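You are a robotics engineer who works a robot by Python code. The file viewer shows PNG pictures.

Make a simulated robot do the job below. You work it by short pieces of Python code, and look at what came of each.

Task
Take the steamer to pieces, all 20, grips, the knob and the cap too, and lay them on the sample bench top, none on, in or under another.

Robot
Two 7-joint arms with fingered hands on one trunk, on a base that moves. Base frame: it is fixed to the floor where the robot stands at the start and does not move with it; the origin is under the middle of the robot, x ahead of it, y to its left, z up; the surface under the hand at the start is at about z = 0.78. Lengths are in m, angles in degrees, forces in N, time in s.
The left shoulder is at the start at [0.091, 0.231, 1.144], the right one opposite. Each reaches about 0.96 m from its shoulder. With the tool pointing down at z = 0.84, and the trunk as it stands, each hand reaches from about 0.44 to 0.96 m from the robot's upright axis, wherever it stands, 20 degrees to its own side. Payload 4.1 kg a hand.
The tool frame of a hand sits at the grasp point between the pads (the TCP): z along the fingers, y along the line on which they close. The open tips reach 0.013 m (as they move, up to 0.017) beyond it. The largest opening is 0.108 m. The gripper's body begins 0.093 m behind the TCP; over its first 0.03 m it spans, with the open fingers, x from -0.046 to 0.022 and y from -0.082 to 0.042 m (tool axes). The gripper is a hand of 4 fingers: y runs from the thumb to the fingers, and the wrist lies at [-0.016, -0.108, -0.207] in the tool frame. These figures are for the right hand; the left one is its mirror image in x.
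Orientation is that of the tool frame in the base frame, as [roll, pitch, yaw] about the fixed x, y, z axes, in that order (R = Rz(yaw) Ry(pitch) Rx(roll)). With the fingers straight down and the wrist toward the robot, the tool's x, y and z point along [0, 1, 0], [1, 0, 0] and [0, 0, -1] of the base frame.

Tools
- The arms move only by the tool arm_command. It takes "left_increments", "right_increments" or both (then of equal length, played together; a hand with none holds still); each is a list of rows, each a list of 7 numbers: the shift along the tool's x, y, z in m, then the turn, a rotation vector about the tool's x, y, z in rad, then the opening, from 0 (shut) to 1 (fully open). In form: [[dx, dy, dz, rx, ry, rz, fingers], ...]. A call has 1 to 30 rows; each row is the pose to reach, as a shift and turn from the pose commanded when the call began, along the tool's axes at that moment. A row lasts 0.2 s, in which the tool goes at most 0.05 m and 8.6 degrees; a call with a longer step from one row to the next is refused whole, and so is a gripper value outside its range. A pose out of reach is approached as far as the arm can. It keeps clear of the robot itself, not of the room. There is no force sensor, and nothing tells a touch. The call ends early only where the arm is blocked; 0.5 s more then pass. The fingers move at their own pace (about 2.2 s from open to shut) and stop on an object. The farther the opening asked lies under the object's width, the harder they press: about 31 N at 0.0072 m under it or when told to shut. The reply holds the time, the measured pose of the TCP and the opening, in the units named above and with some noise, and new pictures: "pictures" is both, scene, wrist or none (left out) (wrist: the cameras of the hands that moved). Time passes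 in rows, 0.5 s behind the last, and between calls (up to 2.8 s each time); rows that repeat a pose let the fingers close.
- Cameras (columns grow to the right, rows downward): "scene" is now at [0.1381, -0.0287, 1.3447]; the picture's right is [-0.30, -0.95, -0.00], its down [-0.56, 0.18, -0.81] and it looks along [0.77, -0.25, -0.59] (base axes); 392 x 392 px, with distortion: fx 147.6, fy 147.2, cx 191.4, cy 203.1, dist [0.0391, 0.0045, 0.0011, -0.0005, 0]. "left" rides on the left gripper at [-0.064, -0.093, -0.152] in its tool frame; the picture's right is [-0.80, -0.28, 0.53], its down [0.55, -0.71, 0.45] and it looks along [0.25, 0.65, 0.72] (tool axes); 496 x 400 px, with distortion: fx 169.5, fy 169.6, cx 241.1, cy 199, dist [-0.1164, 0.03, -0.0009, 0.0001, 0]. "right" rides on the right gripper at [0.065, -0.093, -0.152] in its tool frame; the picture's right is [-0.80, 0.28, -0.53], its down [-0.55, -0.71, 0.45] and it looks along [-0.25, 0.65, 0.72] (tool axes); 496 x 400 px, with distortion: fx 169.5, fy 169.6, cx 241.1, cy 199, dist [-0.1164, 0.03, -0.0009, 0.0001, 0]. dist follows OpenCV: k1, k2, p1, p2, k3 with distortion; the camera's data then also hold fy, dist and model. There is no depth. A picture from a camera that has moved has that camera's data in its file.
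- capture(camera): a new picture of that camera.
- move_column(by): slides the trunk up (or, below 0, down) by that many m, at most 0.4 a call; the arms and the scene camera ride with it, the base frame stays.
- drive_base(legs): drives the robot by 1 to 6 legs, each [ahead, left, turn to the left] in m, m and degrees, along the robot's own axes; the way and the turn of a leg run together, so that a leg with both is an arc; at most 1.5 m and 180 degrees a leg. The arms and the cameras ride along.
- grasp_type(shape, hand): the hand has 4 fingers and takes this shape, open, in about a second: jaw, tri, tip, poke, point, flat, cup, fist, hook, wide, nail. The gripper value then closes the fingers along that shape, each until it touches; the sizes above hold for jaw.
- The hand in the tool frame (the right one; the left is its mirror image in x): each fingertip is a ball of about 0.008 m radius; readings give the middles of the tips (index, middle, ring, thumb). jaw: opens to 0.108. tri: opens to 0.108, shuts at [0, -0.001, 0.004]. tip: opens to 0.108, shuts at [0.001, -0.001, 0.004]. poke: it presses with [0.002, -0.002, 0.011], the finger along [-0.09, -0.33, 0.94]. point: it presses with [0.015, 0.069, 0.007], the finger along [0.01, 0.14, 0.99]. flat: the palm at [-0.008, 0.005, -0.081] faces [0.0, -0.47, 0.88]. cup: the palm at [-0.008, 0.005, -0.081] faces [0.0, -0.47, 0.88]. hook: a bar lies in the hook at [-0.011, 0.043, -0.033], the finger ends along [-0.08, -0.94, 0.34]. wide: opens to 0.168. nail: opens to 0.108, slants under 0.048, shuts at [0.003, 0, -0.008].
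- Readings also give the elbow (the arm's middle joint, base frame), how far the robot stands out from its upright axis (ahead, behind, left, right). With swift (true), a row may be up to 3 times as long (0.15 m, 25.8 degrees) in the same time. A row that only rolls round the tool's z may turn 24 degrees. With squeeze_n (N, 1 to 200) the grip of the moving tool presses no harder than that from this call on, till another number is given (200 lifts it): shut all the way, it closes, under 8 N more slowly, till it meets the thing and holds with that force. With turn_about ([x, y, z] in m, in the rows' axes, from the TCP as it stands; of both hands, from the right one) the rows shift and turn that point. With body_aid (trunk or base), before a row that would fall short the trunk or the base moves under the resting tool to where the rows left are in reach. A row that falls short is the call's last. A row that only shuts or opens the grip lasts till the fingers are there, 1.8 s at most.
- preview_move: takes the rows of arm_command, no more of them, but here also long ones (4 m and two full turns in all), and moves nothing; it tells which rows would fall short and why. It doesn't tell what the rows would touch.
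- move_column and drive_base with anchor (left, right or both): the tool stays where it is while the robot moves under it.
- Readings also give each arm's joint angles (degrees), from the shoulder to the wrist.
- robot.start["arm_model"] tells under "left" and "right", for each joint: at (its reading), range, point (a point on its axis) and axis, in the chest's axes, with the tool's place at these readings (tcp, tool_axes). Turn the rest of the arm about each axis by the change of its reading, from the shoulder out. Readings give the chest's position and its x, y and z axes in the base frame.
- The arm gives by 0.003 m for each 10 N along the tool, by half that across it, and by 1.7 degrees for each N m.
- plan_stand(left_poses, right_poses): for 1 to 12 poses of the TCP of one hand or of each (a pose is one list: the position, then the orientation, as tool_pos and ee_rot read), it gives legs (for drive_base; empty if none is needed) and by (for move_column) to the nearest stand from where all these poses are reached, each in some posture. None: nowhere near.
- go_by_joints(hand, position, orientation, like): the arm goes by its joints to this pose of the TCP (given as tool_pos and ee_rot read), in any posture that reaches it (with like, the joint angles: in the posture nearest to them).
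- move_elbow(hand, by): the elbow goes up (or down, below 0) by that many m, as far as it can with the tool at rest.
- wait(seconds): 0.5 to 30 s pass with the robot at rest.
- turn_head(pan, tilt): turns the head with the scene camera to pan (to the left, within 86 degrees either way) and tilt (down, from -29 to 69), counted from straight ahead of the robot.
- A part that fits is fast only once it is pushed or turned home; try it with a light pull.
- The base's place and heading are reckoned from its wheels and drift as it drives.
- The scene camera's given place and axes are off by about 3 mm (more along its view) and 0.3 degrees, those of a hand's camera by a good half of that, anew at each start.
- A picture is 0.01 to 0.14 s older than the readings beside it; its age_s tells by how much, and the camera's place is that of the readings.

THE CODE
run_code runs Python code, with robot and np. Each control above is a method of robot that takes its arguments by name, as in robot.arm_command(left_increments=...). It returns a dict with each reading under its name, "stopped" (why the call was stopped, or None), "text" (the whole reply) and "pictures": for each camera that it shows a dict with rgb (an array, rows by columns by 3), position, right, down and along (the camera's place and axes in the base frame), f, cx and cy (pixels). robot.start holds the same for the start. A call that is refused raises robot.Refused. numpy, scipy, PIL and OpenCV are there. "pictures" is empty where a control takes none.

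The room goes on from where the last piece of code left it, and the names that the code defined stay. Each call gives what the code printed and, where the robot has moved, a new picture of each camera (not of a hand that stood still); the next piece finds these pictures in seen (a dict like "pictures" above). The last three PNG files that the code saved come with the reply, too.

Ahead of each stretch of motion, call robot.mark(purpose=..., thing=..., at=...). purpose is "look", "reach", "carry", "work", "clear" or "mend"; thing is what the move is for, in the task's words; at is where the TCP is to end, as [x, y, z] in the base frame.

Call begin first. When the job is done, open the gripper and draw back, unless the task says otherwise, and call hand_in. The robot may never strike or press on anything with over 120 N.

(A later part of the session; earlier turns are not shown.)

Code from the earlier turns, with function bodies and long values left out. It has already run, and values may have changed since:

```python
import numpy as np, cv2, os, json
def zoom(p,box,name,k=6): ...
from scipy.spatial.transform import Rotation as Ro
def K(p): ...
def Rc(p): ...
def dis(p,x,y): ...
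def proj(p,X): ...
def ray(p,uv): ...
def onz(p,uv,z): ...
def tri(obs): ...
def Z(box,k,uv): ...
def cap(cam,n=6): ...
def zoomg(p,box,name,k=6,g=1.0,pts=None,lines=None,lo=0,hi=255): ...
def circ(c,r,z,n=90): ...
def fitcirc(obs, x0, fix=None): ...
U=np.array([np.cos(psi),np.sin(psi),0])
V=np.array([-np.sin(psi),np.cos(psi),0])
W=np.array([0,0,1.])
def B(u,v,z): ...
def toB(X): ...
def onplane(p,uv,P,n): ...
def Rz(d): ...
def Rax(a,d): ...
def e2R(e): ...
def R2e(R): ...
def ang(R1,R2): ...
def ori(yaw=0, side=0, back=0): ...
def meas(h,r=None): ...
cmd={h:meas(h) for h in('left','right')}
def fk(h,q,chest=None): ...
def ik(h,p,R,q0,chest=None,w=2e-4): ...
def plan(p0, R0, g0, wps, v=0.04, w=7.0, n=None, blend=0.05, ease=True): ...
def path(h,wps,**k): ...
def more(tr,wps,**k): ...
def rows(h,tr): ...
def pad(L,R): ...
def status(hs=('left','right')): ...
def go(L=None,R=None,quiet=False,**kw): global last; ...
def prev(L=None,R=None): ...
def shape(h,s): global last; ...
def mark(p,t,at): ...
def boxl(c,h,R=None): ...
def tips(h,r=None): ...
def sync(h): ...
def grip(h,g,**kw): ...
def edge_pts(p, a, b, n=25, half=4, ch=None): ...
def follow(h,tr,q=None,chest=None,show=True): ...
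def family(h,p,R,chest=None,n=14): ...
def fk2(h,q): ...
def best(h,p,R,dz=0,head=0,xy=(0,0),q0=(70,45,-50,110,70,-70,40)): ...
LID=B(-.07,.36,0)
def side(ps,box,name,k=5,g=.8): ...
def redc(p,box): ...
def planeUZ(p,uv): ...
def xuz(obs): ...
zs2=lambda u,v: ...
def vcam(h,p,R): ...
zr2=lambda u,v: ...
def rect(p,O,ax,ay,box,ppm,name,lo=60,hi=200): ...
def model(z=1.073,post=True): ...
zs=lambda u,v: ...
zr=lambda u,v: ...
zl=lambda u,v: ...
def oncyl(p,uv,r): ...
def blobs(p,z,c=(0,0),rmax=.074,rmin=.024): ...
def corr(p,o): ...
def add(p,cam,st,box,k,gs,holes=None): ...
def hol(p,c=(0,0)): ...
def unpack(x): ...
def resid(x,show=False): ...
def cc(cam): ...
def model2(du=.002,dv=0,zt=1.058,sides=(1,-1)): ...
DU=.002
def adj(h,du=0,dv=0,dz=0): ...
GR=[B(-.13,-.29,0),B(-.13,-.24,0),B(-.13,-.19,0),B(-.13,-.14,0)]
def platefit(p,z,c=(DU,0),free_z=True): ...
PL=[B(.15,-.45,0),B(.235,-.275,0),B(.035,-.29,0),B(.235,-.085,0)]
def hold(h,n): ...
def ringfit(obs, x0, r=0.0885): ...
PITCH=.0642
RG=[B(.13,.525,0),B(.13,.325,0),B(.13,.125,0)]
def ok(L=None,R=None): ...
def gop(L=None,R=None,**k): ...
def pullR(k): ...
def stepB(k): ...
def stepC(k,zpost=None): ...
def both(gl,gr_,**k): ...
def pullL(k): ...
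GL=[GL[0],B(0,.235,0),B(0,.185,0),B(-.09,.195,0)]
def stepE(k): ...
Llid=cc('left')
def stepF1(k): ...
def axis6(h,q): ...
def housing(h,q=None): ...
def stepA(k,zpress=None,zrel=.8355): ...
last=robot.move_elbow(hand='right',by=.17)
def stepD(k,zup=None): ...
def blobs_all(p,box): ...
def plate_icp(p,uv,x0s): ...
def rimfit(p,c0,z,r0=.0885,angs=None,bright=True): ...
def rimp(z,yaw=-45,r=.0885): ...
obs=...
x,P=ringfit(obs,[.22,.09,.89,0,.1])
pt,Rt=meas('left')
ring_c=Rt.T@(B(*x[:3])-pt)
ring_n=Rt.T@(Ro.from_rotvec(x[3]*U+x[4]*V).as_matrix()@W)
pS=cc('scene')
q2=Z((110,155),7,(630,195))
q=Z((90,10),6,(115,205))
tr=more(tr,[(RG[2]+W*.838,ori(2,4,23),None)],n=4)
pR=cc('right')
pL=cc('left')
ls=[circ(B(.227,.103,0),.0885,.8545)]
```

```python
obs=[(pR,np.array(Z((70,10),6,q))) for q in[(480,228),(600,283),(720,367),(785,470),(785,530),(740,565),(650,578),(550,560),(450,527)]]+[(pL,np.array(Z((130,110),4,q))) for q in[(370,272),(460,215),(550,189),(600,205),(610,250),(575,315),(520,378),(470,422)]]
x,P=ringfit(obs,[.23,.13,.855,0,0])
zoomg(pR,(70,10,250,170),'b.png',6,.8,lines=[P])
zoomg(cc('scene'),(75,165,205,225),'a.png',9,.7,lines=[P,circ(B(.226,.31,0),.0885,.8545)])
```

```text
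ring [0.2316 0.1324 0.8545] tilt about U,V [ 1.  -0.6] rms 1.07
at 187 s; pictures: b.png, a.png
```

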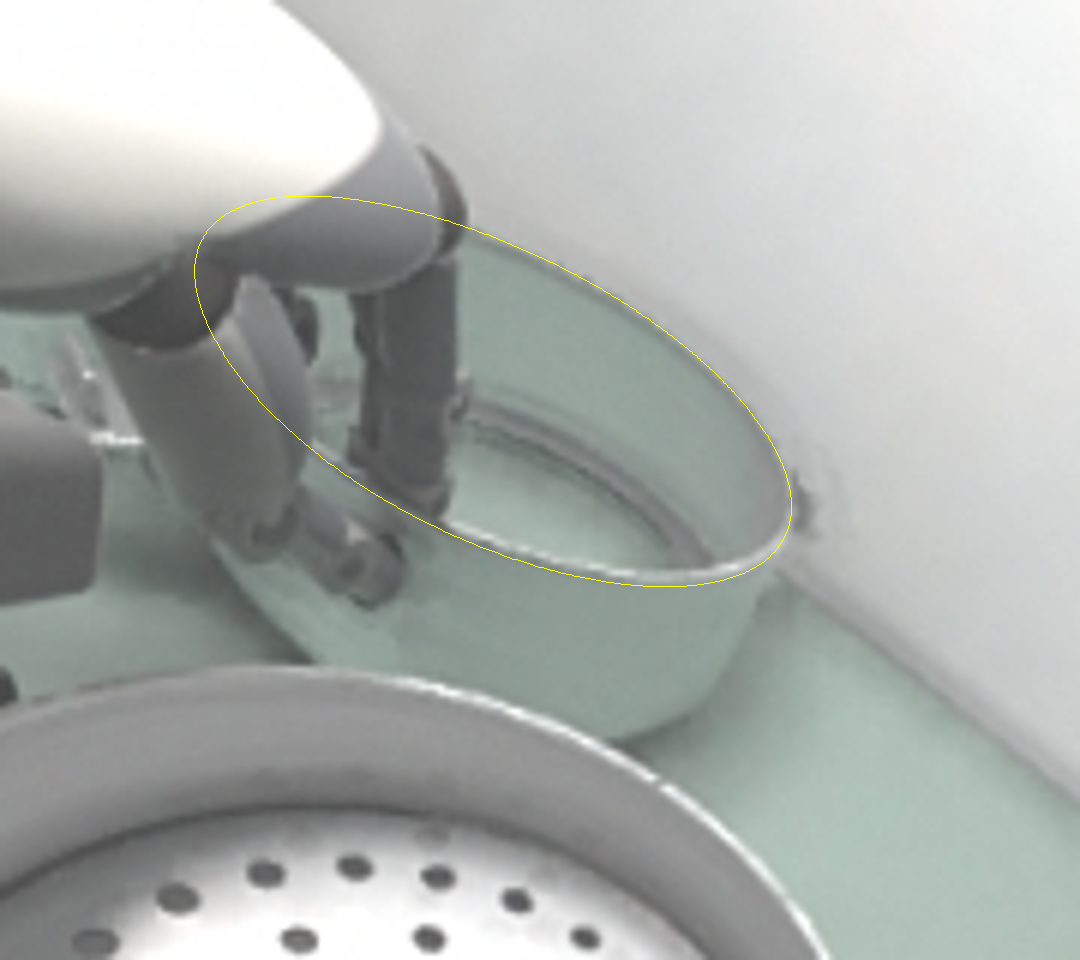

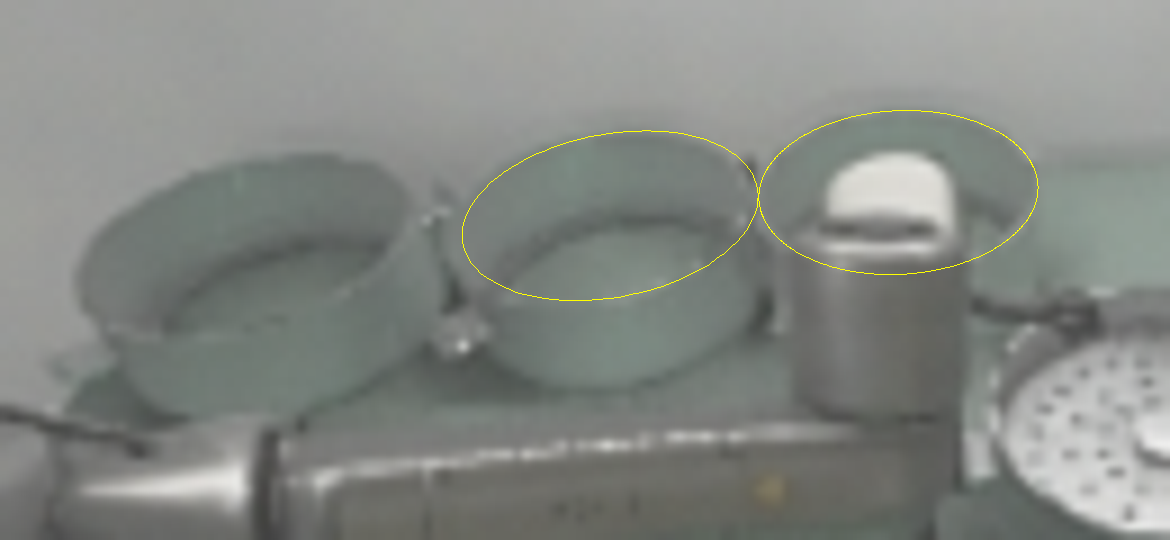

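```python
RG[2]=B(.140,.115,0)
gop(path('left',[(RG[2]+W*.8375,ori(-11,2,23),None)],n=4))
pR=cc('right'); ls=[circ(B(.229,.111,0),.0885,.8545),circ(B(.226,.314,0),.0885,.8545)]
zoomg(pR,(70,10,250,170),'b.png',5,.8,lines=ls)
zoomg(cc('scene'),(75,165,205,225),'a.png',9,.7,lines=ls)
```

```text
t 189.4
left B [0.1394 0.1169 0.8369] err mm [-0.6  1.9 -0.6] rot [0.  0.1 0.2] w 0.0013 q [64.9, 33.6, -81.8, 93.7, 6.9, -59.6, 92.2] elb [-0.1773  0.4798  1.0263]
at 189 s; pictures: scene, left, b.png, a.png
```

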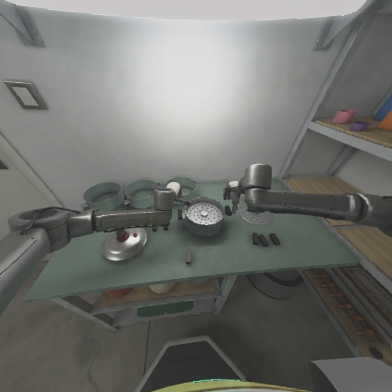

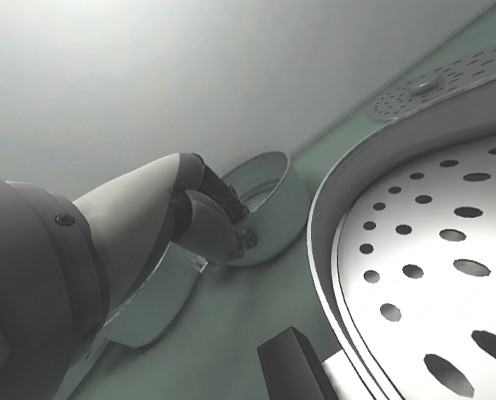

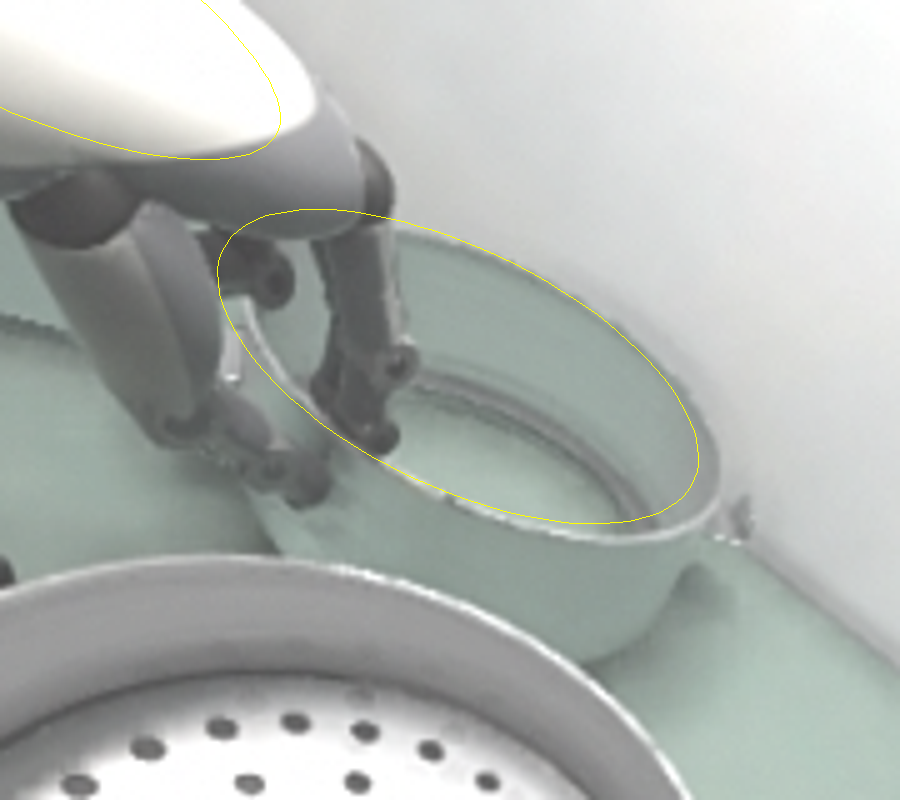

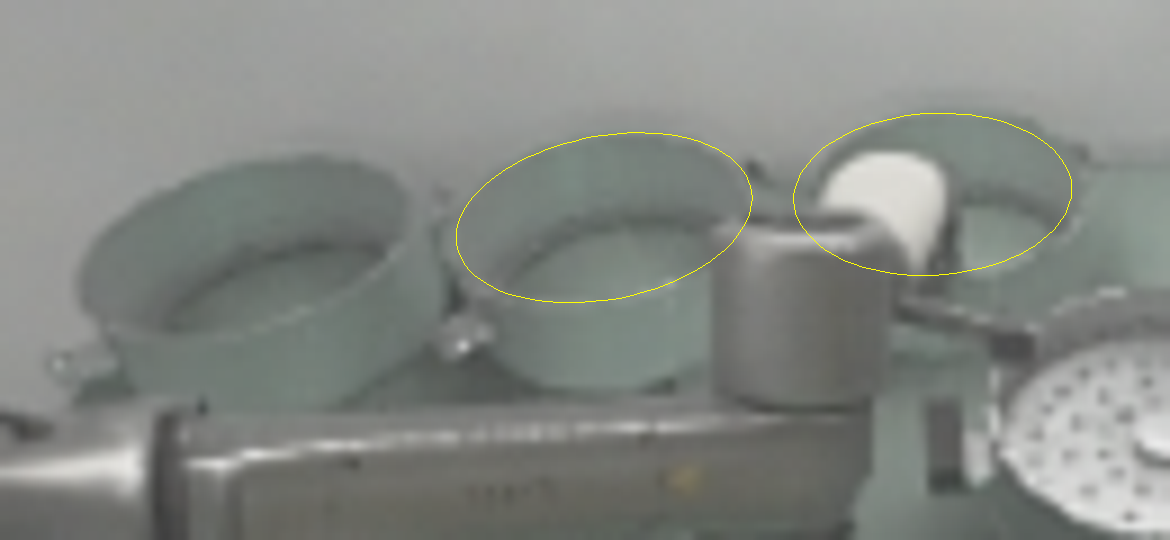

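```python
k=3; dz=-k*PITCH; ZP=.8398
mark('clear','the third tier',RG[2]+W*.91)
go(L=path('left',[(RG[2]+W*.836,None,.3)],n=2),quiet=True)
mark('reach','the right grip of the pot, holding the plate down',B(DU,-.1144,1.056+dz))
trL=path('left',[(RG[2]+W*.925,ori(-15,0,18),.33),(B(.05,.05,.94),ori(-42,0,5),.45),(B(DU-.001,0,.93),ori(-60),.5),(B(DU-.001,0,ZP+.023),None,None)],blend=.03,v=.04)
trL=more(trL,[(B(DU-.001,0,ZP+.0035),None,None)],n=3)
trR=hold('right',len(trL)-4)+path('right',[(B(DU,-.1144,1.0555+dz),ori(0),.62)],n=4)
gop(trL,trR)
e=toB(meas('left')[0])[2]-toB(cmd['left'][0])[2]
if .005<e<.013: pullR(3)
```

```text
t 194.8
left B [0.0018 0.0011 0.8507] err mm [0.8 1.1 7.4] rot [-0.2 -0.1 -0. ] w 0.0538 q [83.2, 30.9, -88.9, 101.4, 59.2, -42.4, 41.7] elb [-0.1426  0.4233  1.127 ]
right B [ 0.002  -0.1138  0.8623] err mm [ 0.   0.6 -0.6] rot [0. 0. 0.] w 0.0658 q [53.0, 64.9, -64.3, 125.7, 37.9, -74.1, 77.2] elb [-0.2967 -0.4114  1.0685]
t 197.0
right B [ 0.002  -0.1149  0.8646] err mm [-0.  -0.5  1.7] rot [ 0.   0.  -0.1] w 0.0409 q [53.1, 64.8, -64.3, 125.6, 37.9, -74.1, 77.2] elb [-0.2986 -0.4121  1.074 ]
[[0.0087, 0.0295, 0.0039], [-0.009, 0.0304, 0.0036], [-0.0269, -0.0052, -0.0706], [-0.0033, -0.0318, 0.0025]]
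t 198.9
right B [ 0.0027 -0.1126  0.8973] err mm [ 0.7  1.8 -2.1] rot [0. 0. 0.] w 0.0404 q [56.4, 66.4, -63.0, 127.2, 42.5, -75.9, 76.7] elb [-0.2965 -0.4159  1.0937]
left B [0.0021 0.0009 0.8509] err mm [1.1 0.9 7.6] rot [-0.3 -0.3  0.1] w 0.0534 q [82.8, 30.8, -88.9, 101.3, 58.4, -42.2, 41.9] elb [-0.1473  0.4237  1.1281]
at 199 s; pictures: scene, right, left, a.png
```

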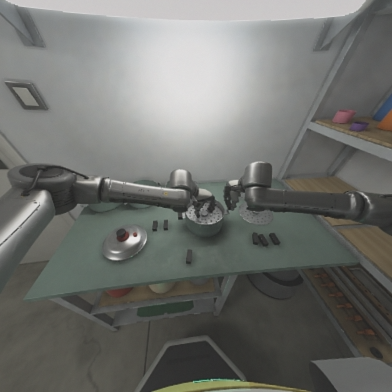

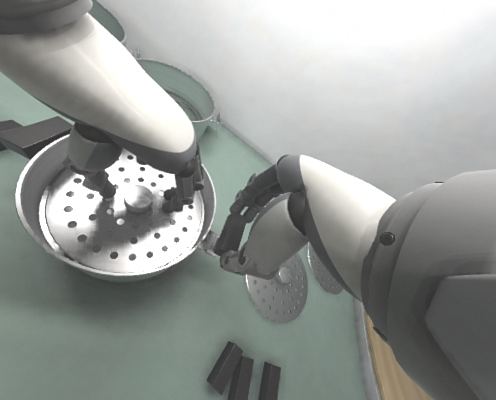

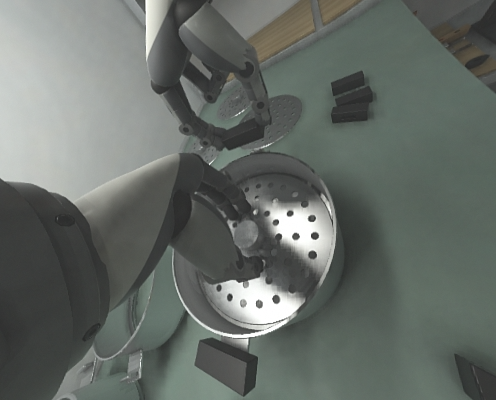

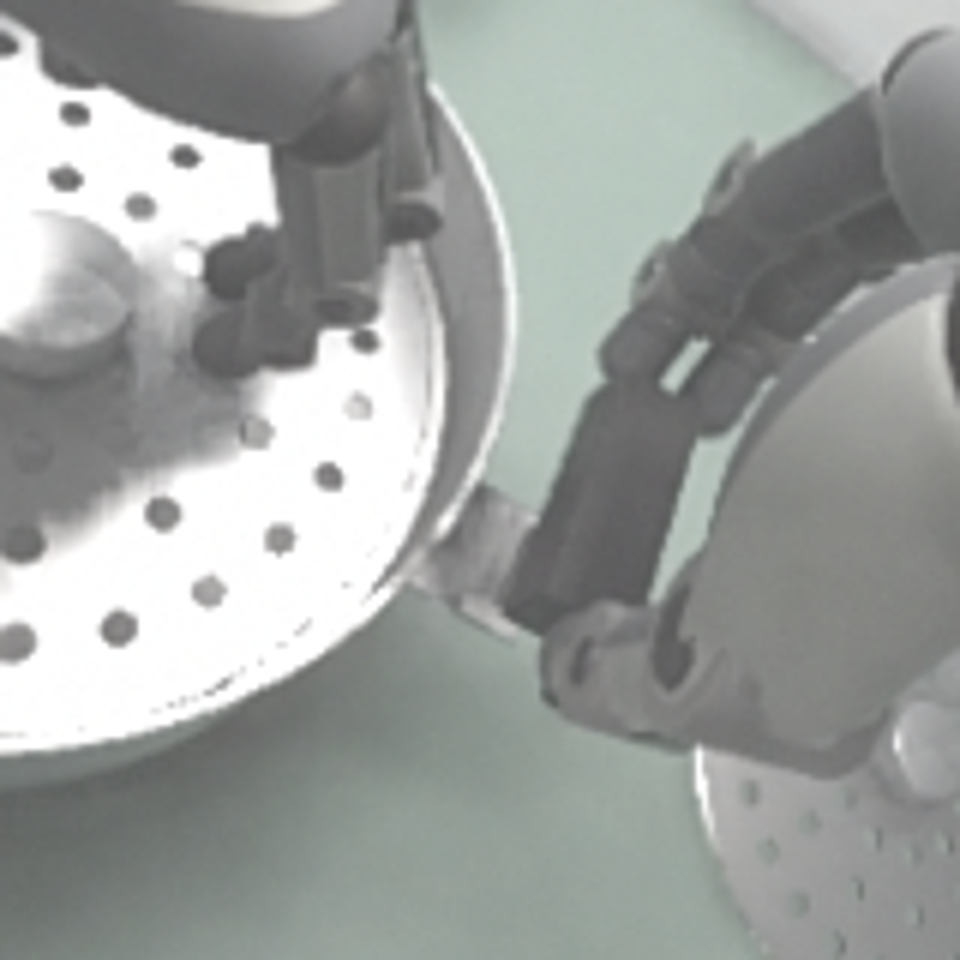

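```python
pR,pL,pS=cc('right'),cc('left'),cc('scene')
zoomg(pR,(195,330,295,400),'a.png',11,.6,hi=180)
zoomg(pL,(320,60,390,135),'b.png',12,.6,hi=180)
```

```text
at 199 s; pictures: a.png, b.png
```

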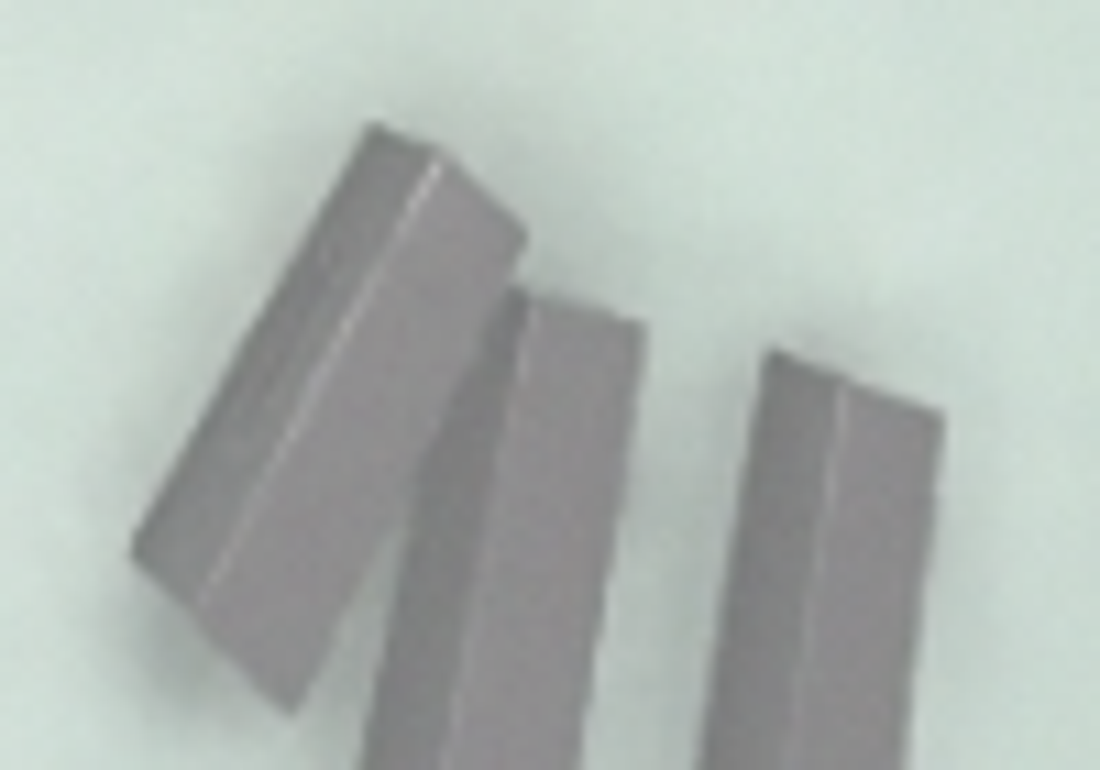

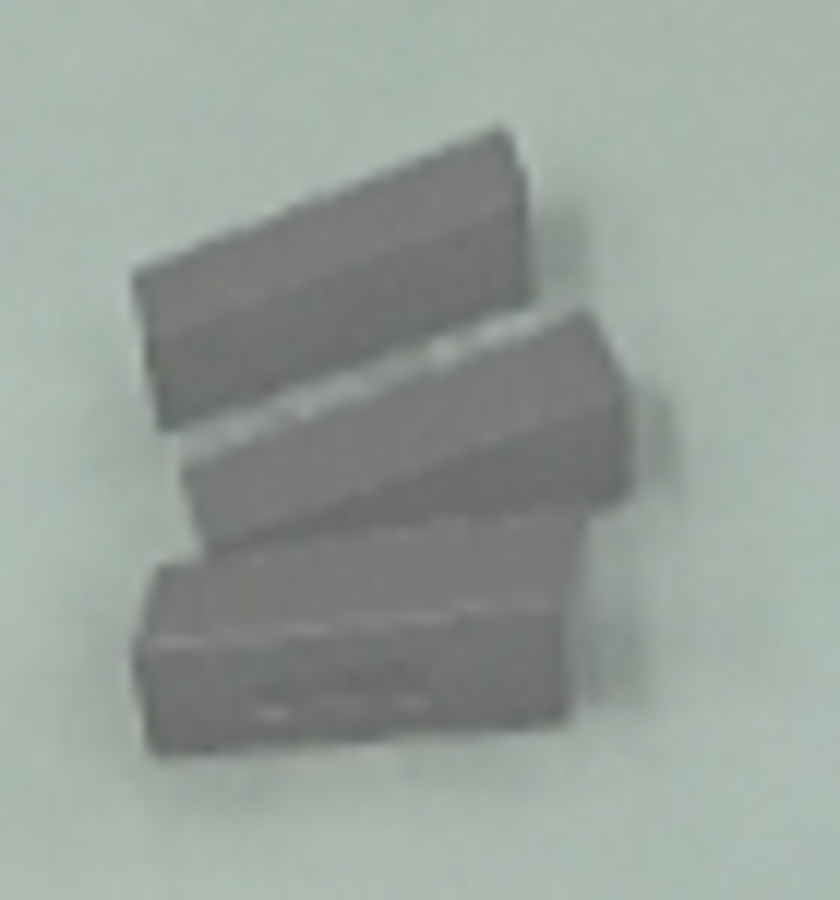

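```python
a=lambda u,v:Z((195,330),11,(u,v)); b=lambda u,v:Z((320,60),12,(u,v))
for nm,qa,qb in[('3 far left top',(441,148),(137,643)),('3 far right top',(530,236),(158,566)),('3 near left top',(200,607),(568,603)),('3 near right top',(290,718),(583,512)),('3 far left bot',(372,120),(153,758)),('3 near left bot',(130,553),(570,722)),('2 far left top',(528,300),(205,553)),('2 far right top',(649,322),(180,462)),('1 far left top',(845,383),(152,338)),('1 far right top',(946,412),(132,272))]:
    X,res=tri([(pR,a(*qa)),(pL,b(*qb))]); print(nm,toB(X).round(4),res)
```

```text
3 far left top [-0.0951 -0.2075  0.8043] [array([-0.1,  0.5]), array([-0.4,  0.1])]
3 far right top [-0.1003 -0.2252  0.802 ] [array([ 0. , -0.2]), array([ 0.1, -0.1])]
3 near left top [-0.1429 -0.1945  0.8004] [array([-0.1,  0.4]), array([-0.3,  0.1])]
3 near right top [-0.148  -0.2083  0.802 ] [array([ 0.1, -0.7]), array([ 0.4, -0.2])]
3 far left bot [-0.0946 -0.2085  0.784 ] [array([-0. ,  0.1]), array([-0.1,  0. ])]
3 near left bot [-0.1431 -0.1929  0.7835] [array([ 0. , -0.1]), array([ 0., -0.])]
2 far left top [-0.1067 -0.2296  0.7984] [array([ 0.1, -0.5]), array([ 0.3, -0.1])]
2 far right top [-0.1054 -0.2465  0.802 ] [array([-0. ,  0.1]), array([-0.1,  0. ])]
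1 far left top [-0.1056 -0.2837  0.7992] [array([-0. ,  0.1]), array([-0.1,  0. ])]
1 far right top [-0.1051 -0.3023  0.7999] [array([ 0., -0.]), array([ 0., -0.])]
at 199 s; pictures: none, as the robot has not moved
```

```python
GR[3]=B(-.07,-.167,0); k=3; dz=-k*PITCH
mark('carry','the right grip of the pot',GR[k]+W*.795)
trR=path('right',[(GR[k]+W*.90,None,None),(GR[k]+W*.806,None,None)],blend=.035,v=.03)
trR=more(trR,[(GR[k]+W*.7945,None,None)],n=2)
trL=path('left',[(B(DU,0,1.11+dz),None,.55),(B(.001,.114,1.125+dz),ori(0),.68),(B(.001,.114,1.085+dz),None,None)],blend=.03,v=.035)
gop(trL,trR); print(housing('left'),housing('right'))
pL=cc('left'); zoomg(pL,(200,130,400,330),'a.png',5,.8,lines=model2(du=0,dv=-.001,zt=1.058+dz,sides=(1,)),pts=tips('left')); platefit(pL,ZP)
zoomg(cc('right'),(130,100,320,340),'b.png',4,.8)
```

```text
t 202.2
left B [0.0004 0.1138 0.8933] err mm [-0.6 -0.2  0.9] rot [ 0.1 -0.  -0.1] w 0.0735 q [83.2, 37.9, -87.3, 117.5, 45.3, -83.2, 103.9] elb [-0.1519  0.4671  1.1474]
right B [-0.0683 -0.1653  0.7962] err mm [1.7 1.7 1.7] rot [ 0.1 -0.2 -0. ] w 0.04 q [38.5, 72.8, -66.2, 131.7, 24.3, -66.0, 81.1] elb [-0.3762 -0.4549  1.0592]
(array([-0.187,  0.155,  1.046]), 1.012) (array([-0.257, -0.165,  0.948]), 0.914)
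n 43 centre [ 0.     -0.0009  0.8391] rot deg [ 0.3 -0.1  0.4] rms 0.36
at 202 s; pictures: scene, right, left, a.png, b.png
```

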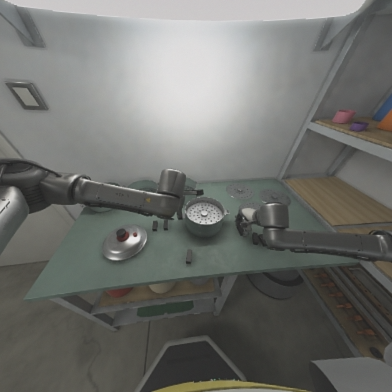

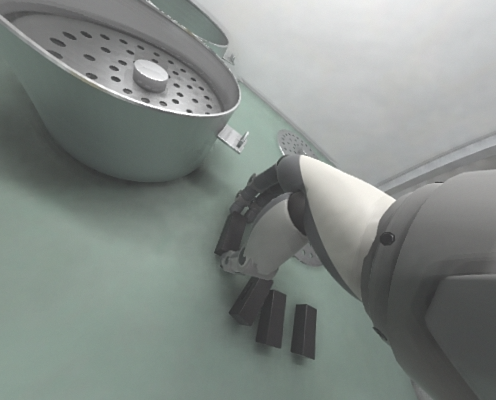

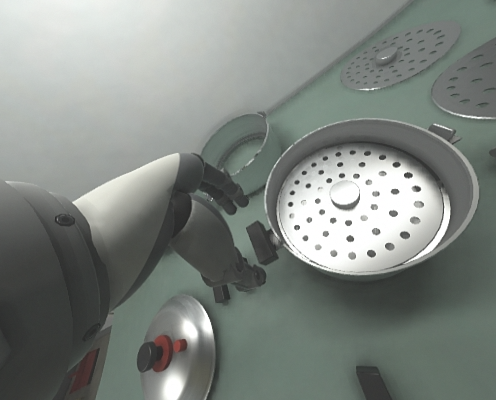

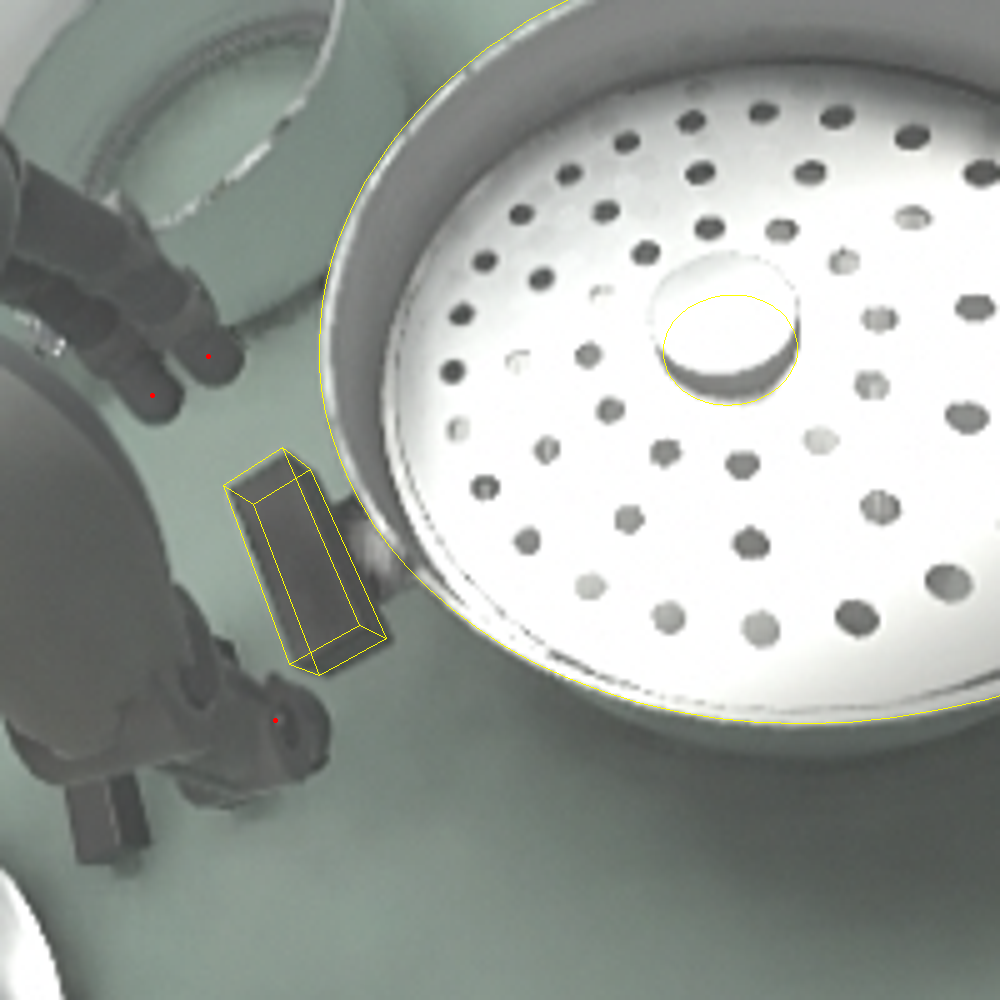

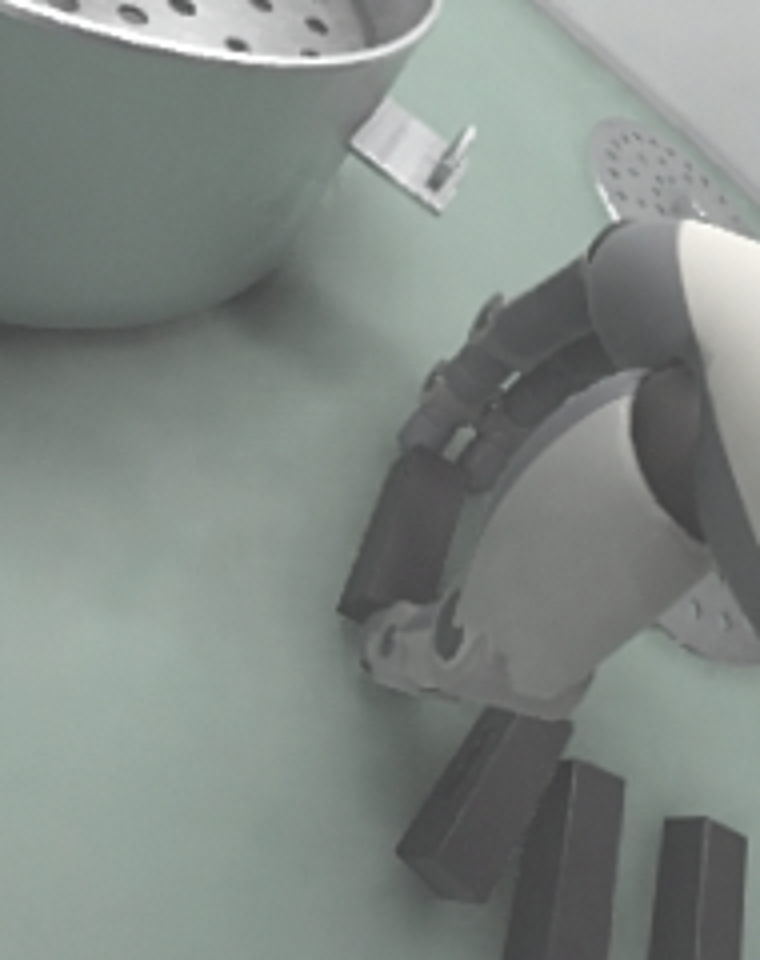

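```python
mark('clear','the right grip of the pot',GR[k]+W*.86)
go(R=path('right',[(GR[k]+W*.7955,None,.62)],n=2),quiet=True); print(last['right_width'])
mark('reach','the left grip of the pot and the post of the plate',B(DU,.1144,1.056+dz))
trR=path('right',[(GR[k]+W*.87,None,.6),(B(-.06,-.13,.93),ori(25),.55),(B(.001,0,.93),ori(60),.48),(B(.001,0,ZP+.0125),None,.44)],blend=.03,v=.035)
trL=hold('left',len(trR)-4)+path('left',[(B(0,.1135,1.0552+dz),None,.62)],n=4)
gop(trL,trR)
pR=cc('right'); x=plate_icp(pR,blobs_all(pR,(147,170,280,330)),[[.002,0,ZP,0,0,0]])
pit=meas('right')[1].T@(B(*x[:3])+W*.014-meas('right')[0]); print('post in tool frame',pit)
c=rimfit(pR,(0.002,0),.8775)
```

```text
0.0672
t 207.5
left B [-0.0002  0.1144  0.8621] err mm [-0.2  0.9 -0.5] rot [ 0.1 -0.  -0.1] w 0.0667 q [80.4, 36.8, -88.9, 116.3, 41.7, -82.3, 104.5] elb [-0.1534  0.4667  1.1252]
right B [ 0.0018 -0.0006  0.8528] err mm [ 0.8 -0.6  0.5] rot [-0.1  0.2 -0.2] w 0.0478 q [62.9, 58.5, -68.9, 115.8, 71.5, -48.2, 12.3] elb [-0.2481 -0.3746  1.0924]
n 26 centre [ 0.0019 -0.0018  0.8404] rot [ 0.2 -0.1  0.2] median 0.17
post in tool frame [-0.0007 -0.001  -0.0016]
16 rim centre [ 0.0028 -0.0015  0.8775] r 0.0886 res 0.83
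at 207 s; pictures: scene, right, left
```

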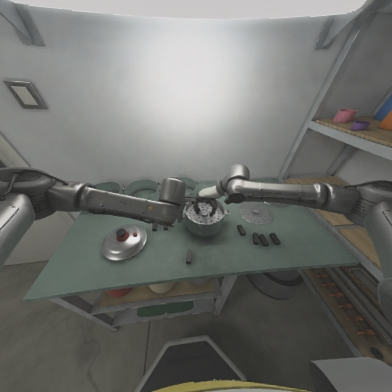

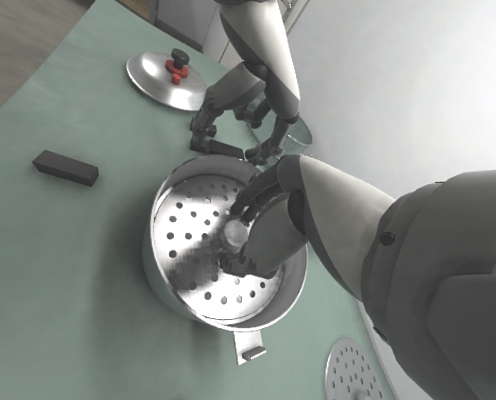

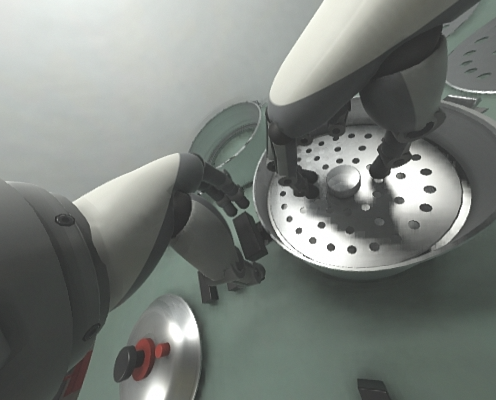

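```python
go([(cmd['left'][0],cmd['left'][1],0)],[(cmd['right'][0]-W*.001,cmd['right'][1],0)],squeeze_n=30,quiet=True)
print(last['left_width'],last['right_width'])
if last['left_width']>.05 or last['right_width']>.03: both(0,0)
print(last['left_fingertips'],last['right_fingertips'])
mark('work','pull the left grip of the pot off',B(DU,.1144,1.09+dz))
trR=path('right',[(cmd['right'][0]-W*.0075,None,None)],n=2)
trL=hold('left',2)+path('left',[(cmd['left'][0]+W*.036,None,None)],v=.008)
go(trL,trR); print(last['right_fingertips'])
zoomg(cc('left'),(205,150,365,310),'a.png',6,.7)
pR=cc('right'); x=plate_icp(pR,blobs_all(pR,(147,170,280,330)),[x])
pit=meas('right')[1].T@(B(*x[:3])+W*.014-meas('right')[0]); print('post in tool frame',pit)
c=rimfit(pR,(0.002,0),.8775)
```

```text
0.0568 0.0373
t 209.1
left B [-0.0001  0.1144  0.8617] err mm [-0.1  0.9 -0.9] rot [ 0.1 -0.  -0.1] w 0.0425 q [80.4, 36.8, -88.9, 116.3, 41.6, -82.3, 104.6] elb [-0.1537  0.4667  1.124 ]
right B [ 0.0014 -0.0009  0.8522] err mm [ 0.4 -0.9  0.9] rot [ 0.1  0.2 -0.2] w 0.0233 q [62.7, 58.5, -68.9, 115.7, 71.4, -48.1, 12.2] elb [-0.2469 -0.3713  1.0903]
[[-0.0098, 0.0304, 0.0044], [0.0098, 0.0306, 0.0037], [0.0266, -0.0071, -0.0648], [0.003, -0.031, 0.0029]] [[0.0089, 0.017, 0.0042], [-0.0101, 0.0167, 0.0029], [-0.0264, -0.0066, -0.0631], [-0.001, -0.0217, 0.0018]]
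t 212.1
left B [-0.0001  0.1134  0.8973] err mm [-0.1 -0.1 -1.3] rot [ 0.1 -0.  -0.1] w 0.0414 q [83.8, 38.1, -86.8, 117.9, 46.2, -83.5, 103.8] elb [-0.155   0.4663  1.1464]
right B [ 0.0023 -0.0001  0.8498] err mm [ 1.3 -0.1  6. ] rot [ 0.3 -0.1 -0.5] w 0.0204 q [62.5, 58.5, -68.7, 115.7, 70.9, -47.9, 12.6] elb [-0.2494 -0.3731  1.0855]
[[0.011, 0.0163, 0.0039], [-0.0086, 0.0162, 0.0039], [-0.0271, -0.0053, -0.0705], [-0.0004, -0.022, 0.0022]]
n 28 centre [ 0.0004 -0.0012  0.8406] rot [0.2 0.3 0.8] median 0.19
post in tool frame [ 0.001  -0.0019 -0.0048]
14 rim centre [ 0.0018 -0.0002  0.8775] r 0.0885 res 0.44
at 212 s; pictures: scene, right, left, a.png
```

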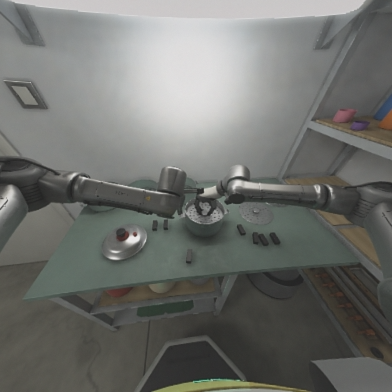

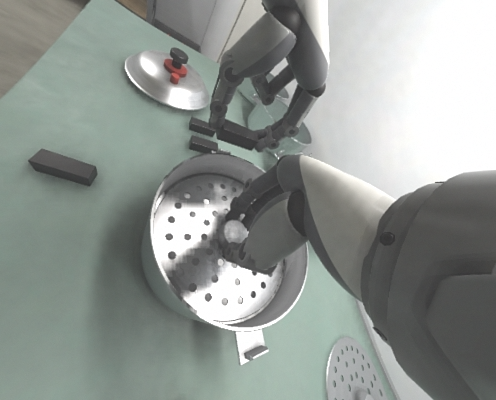

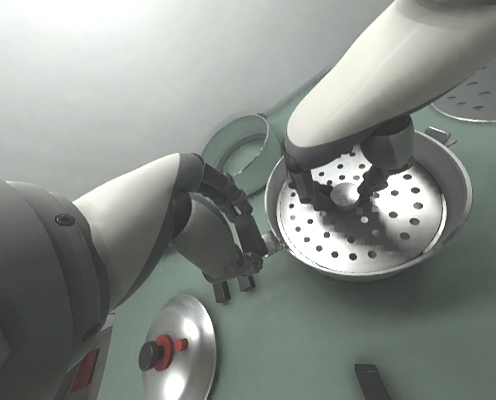

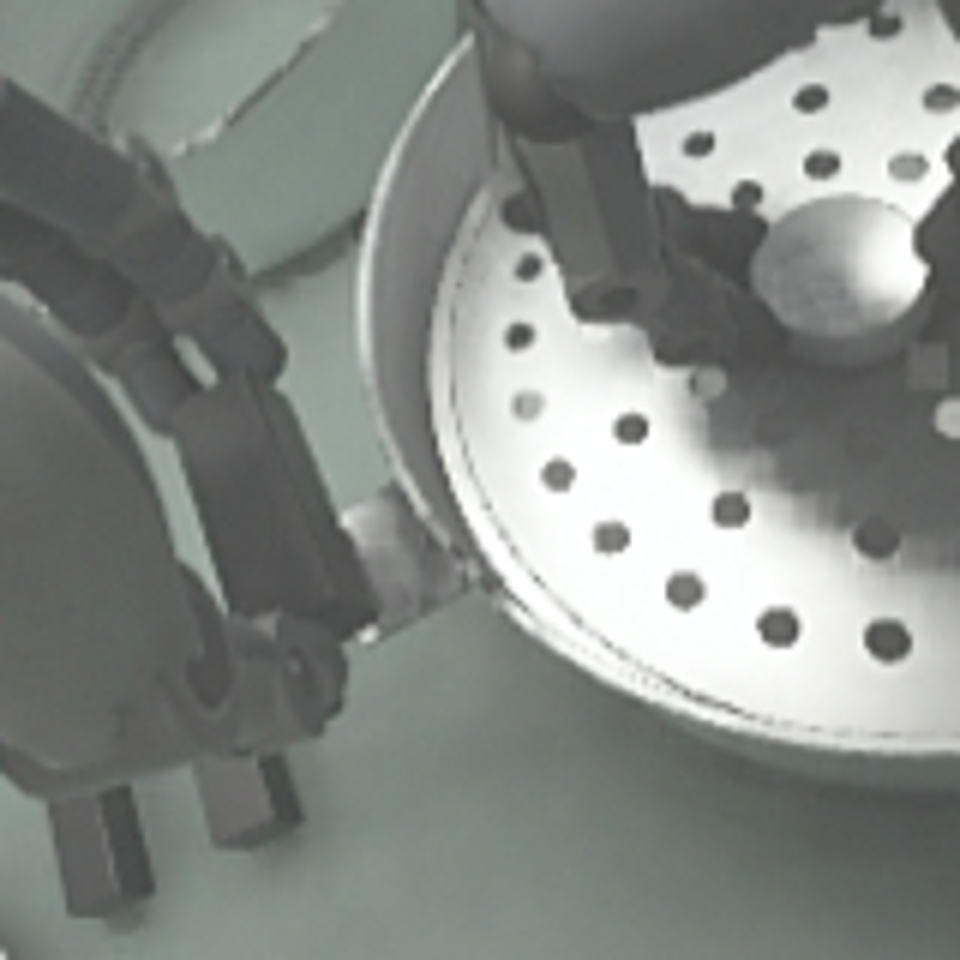

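```python
GL[3]=B(-.085,.185,0)
mark('carry','the plate of the pot and its left grip',GL[k]+W*.795)
trR=path('right',[(B(.0025,.0005,.86),None,None),(B(.0025,.0005,.925),None,None)],v=.012,blend=.004)
trL=path('left',[(GL[k]+W*.90,ori(-15),None),(GL[k]+W*.806,None,None)],blend=.04,v=.033)
trL=more(trL,[(GL[k]+W*.7945,None,None)],n=2)
gop(trL,trR); print(last['right_fingertips'])
pR=cc('right'); pS=cc('scene')
PL[3]=B(.20,-.092,0)
zoomg(pS,(150,165,300,255),'a.png',7,.8,lines=[circ(PL[3],.084,.784),circ(B(.228,.10,0),.089,.8545)])
```

```text
t 214.6
left B [-0.084   0.1853  0.7955] err mm [1.  0.3 1. ] rot [-0.2  0.1  0.4] w 0.0414 q [67.9, 49.0, -95.4, 130.5, 22.6, -73.6, 97.7] elb [-0.2074  0.564   1.0784]
right B [0.0041 0.0014 0.9256] err mm [1.6 0.9 0.6] rot [-0.   0.3 -0.2] w 0.0203 q [68.7, 60.9, -65.3, 117.4, 79.4, -52.9, 12.0] elb [-0.2485 -0.372   1.1349]
[[0.0089, 0.0169, 0.0035], [-0.0105, 0.0165, 0.0038], [-0.0271, -0.0053, -0.0705], [-0.0004, -0.022, 0.0022]]
at 215 s; pictures: scene, right, left, a.png
```

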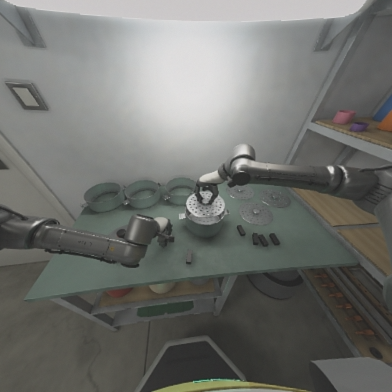

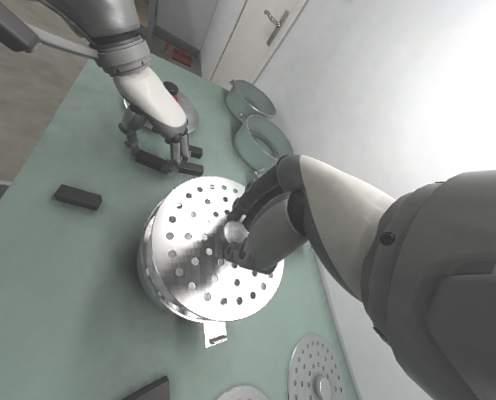

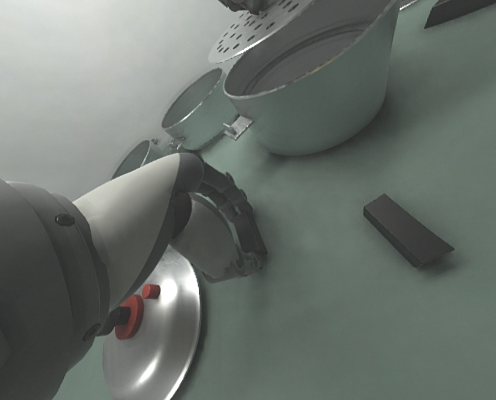

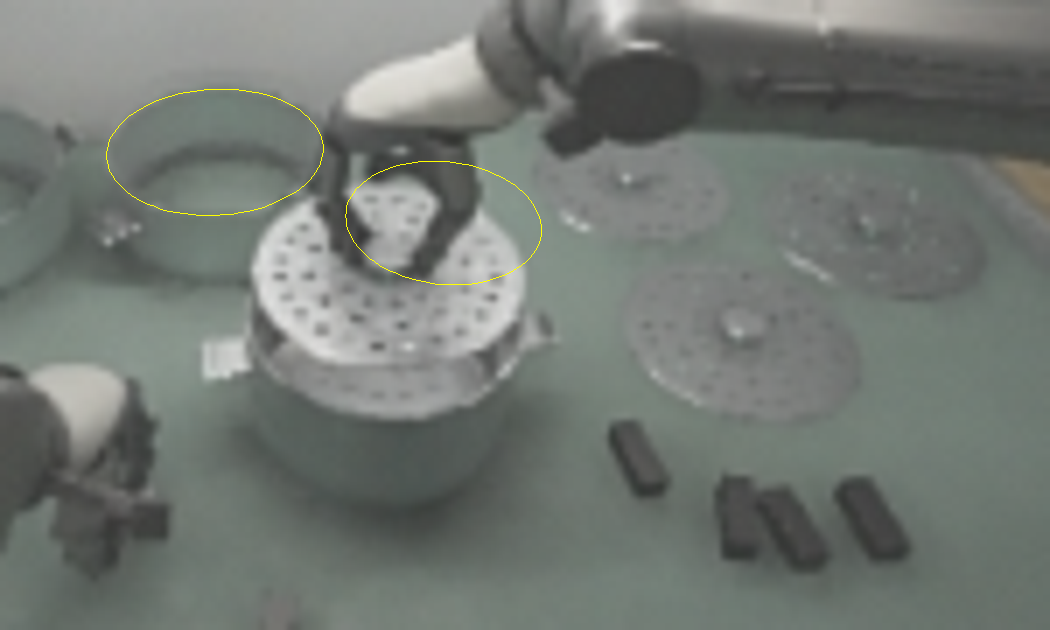

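```python
Llid2=cc('left')
mark('clear','the left grip of the pot',GL[k]+W*.86)
go(L=path('left',[(GL[k]+W*.7955,None,.62)],n=2),quiet=True); print(last['left_width'])
mark('carry','the plate of the pot',PL[3]+W*.795)
trR=path('right',[(PL[3]+W*.92,ori(25),None),(PL[3]+W*.806,None,None)],blend=.03,v=.034)
trR=more(trR,[(PL[3]+W*.7935,None,None)],n=2)
q=follow('right',trR); print(housing('right',q))
trL=path('left',[(GL[k]+W*.87,None,.62),(LID+W*.915-V*.04,ori(-50),.58),(LID+W*.895,ori(-60),.55)],blend=.04,v=.03)
gop(trL,trR); print(last['right_fingertips'],housing('right'))
pL=cc('left'); pR=cc('right')
zoomg(pL,(225,185,325,285),'a.png',9,.8)
zoomg(Llid,(95,295,215,395),'b.png',9,.7)
zoomg(pR,(0,60,380,400),'c.png',2.6,.8)
```

```text
0.0677
[ 65.  43. -71.  72.  66. -43.  22.] maxerr 0.0 elb [-0.2  -0.29  1.06] wr [ 0.14 -0.14  0.96]
(array([ 0.044, -0.084,  0.978]), 0.937)
t 220.8
left B [-0.071   0.362   0.8925] err mm [-1.   2.  -2.5] rot [-0.2  0.   0.1] w 0.0592 q [89.3, 83.4, -104.9, 129.9, 84.2, -25.6, 5.2] elb [-0.3359  0.6819  1.2508]
right B [ 0.202  -0.0905  0.7962] err mm [2.  1.5 2.7] rot [-0.  -0.3  0.1] w 0.0198 q [64.6, 43.8, -70.0, 73.5, 64.5, -43.8, 23.4] elb [-0.2024 -0.2973  1.0563]
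[[0.0089, 0.0169, 0.0035], [-0.0105, 0.0165, 0.0038], [-0.0271, -0.0053, -0.0705], [-0.0004, -0.022, 0.0022]] (array([ 0.041, -0.082,  0.983]), 0.942)
at 221 s; pictures: scene, right, left, a.png, b.png, c.png
```

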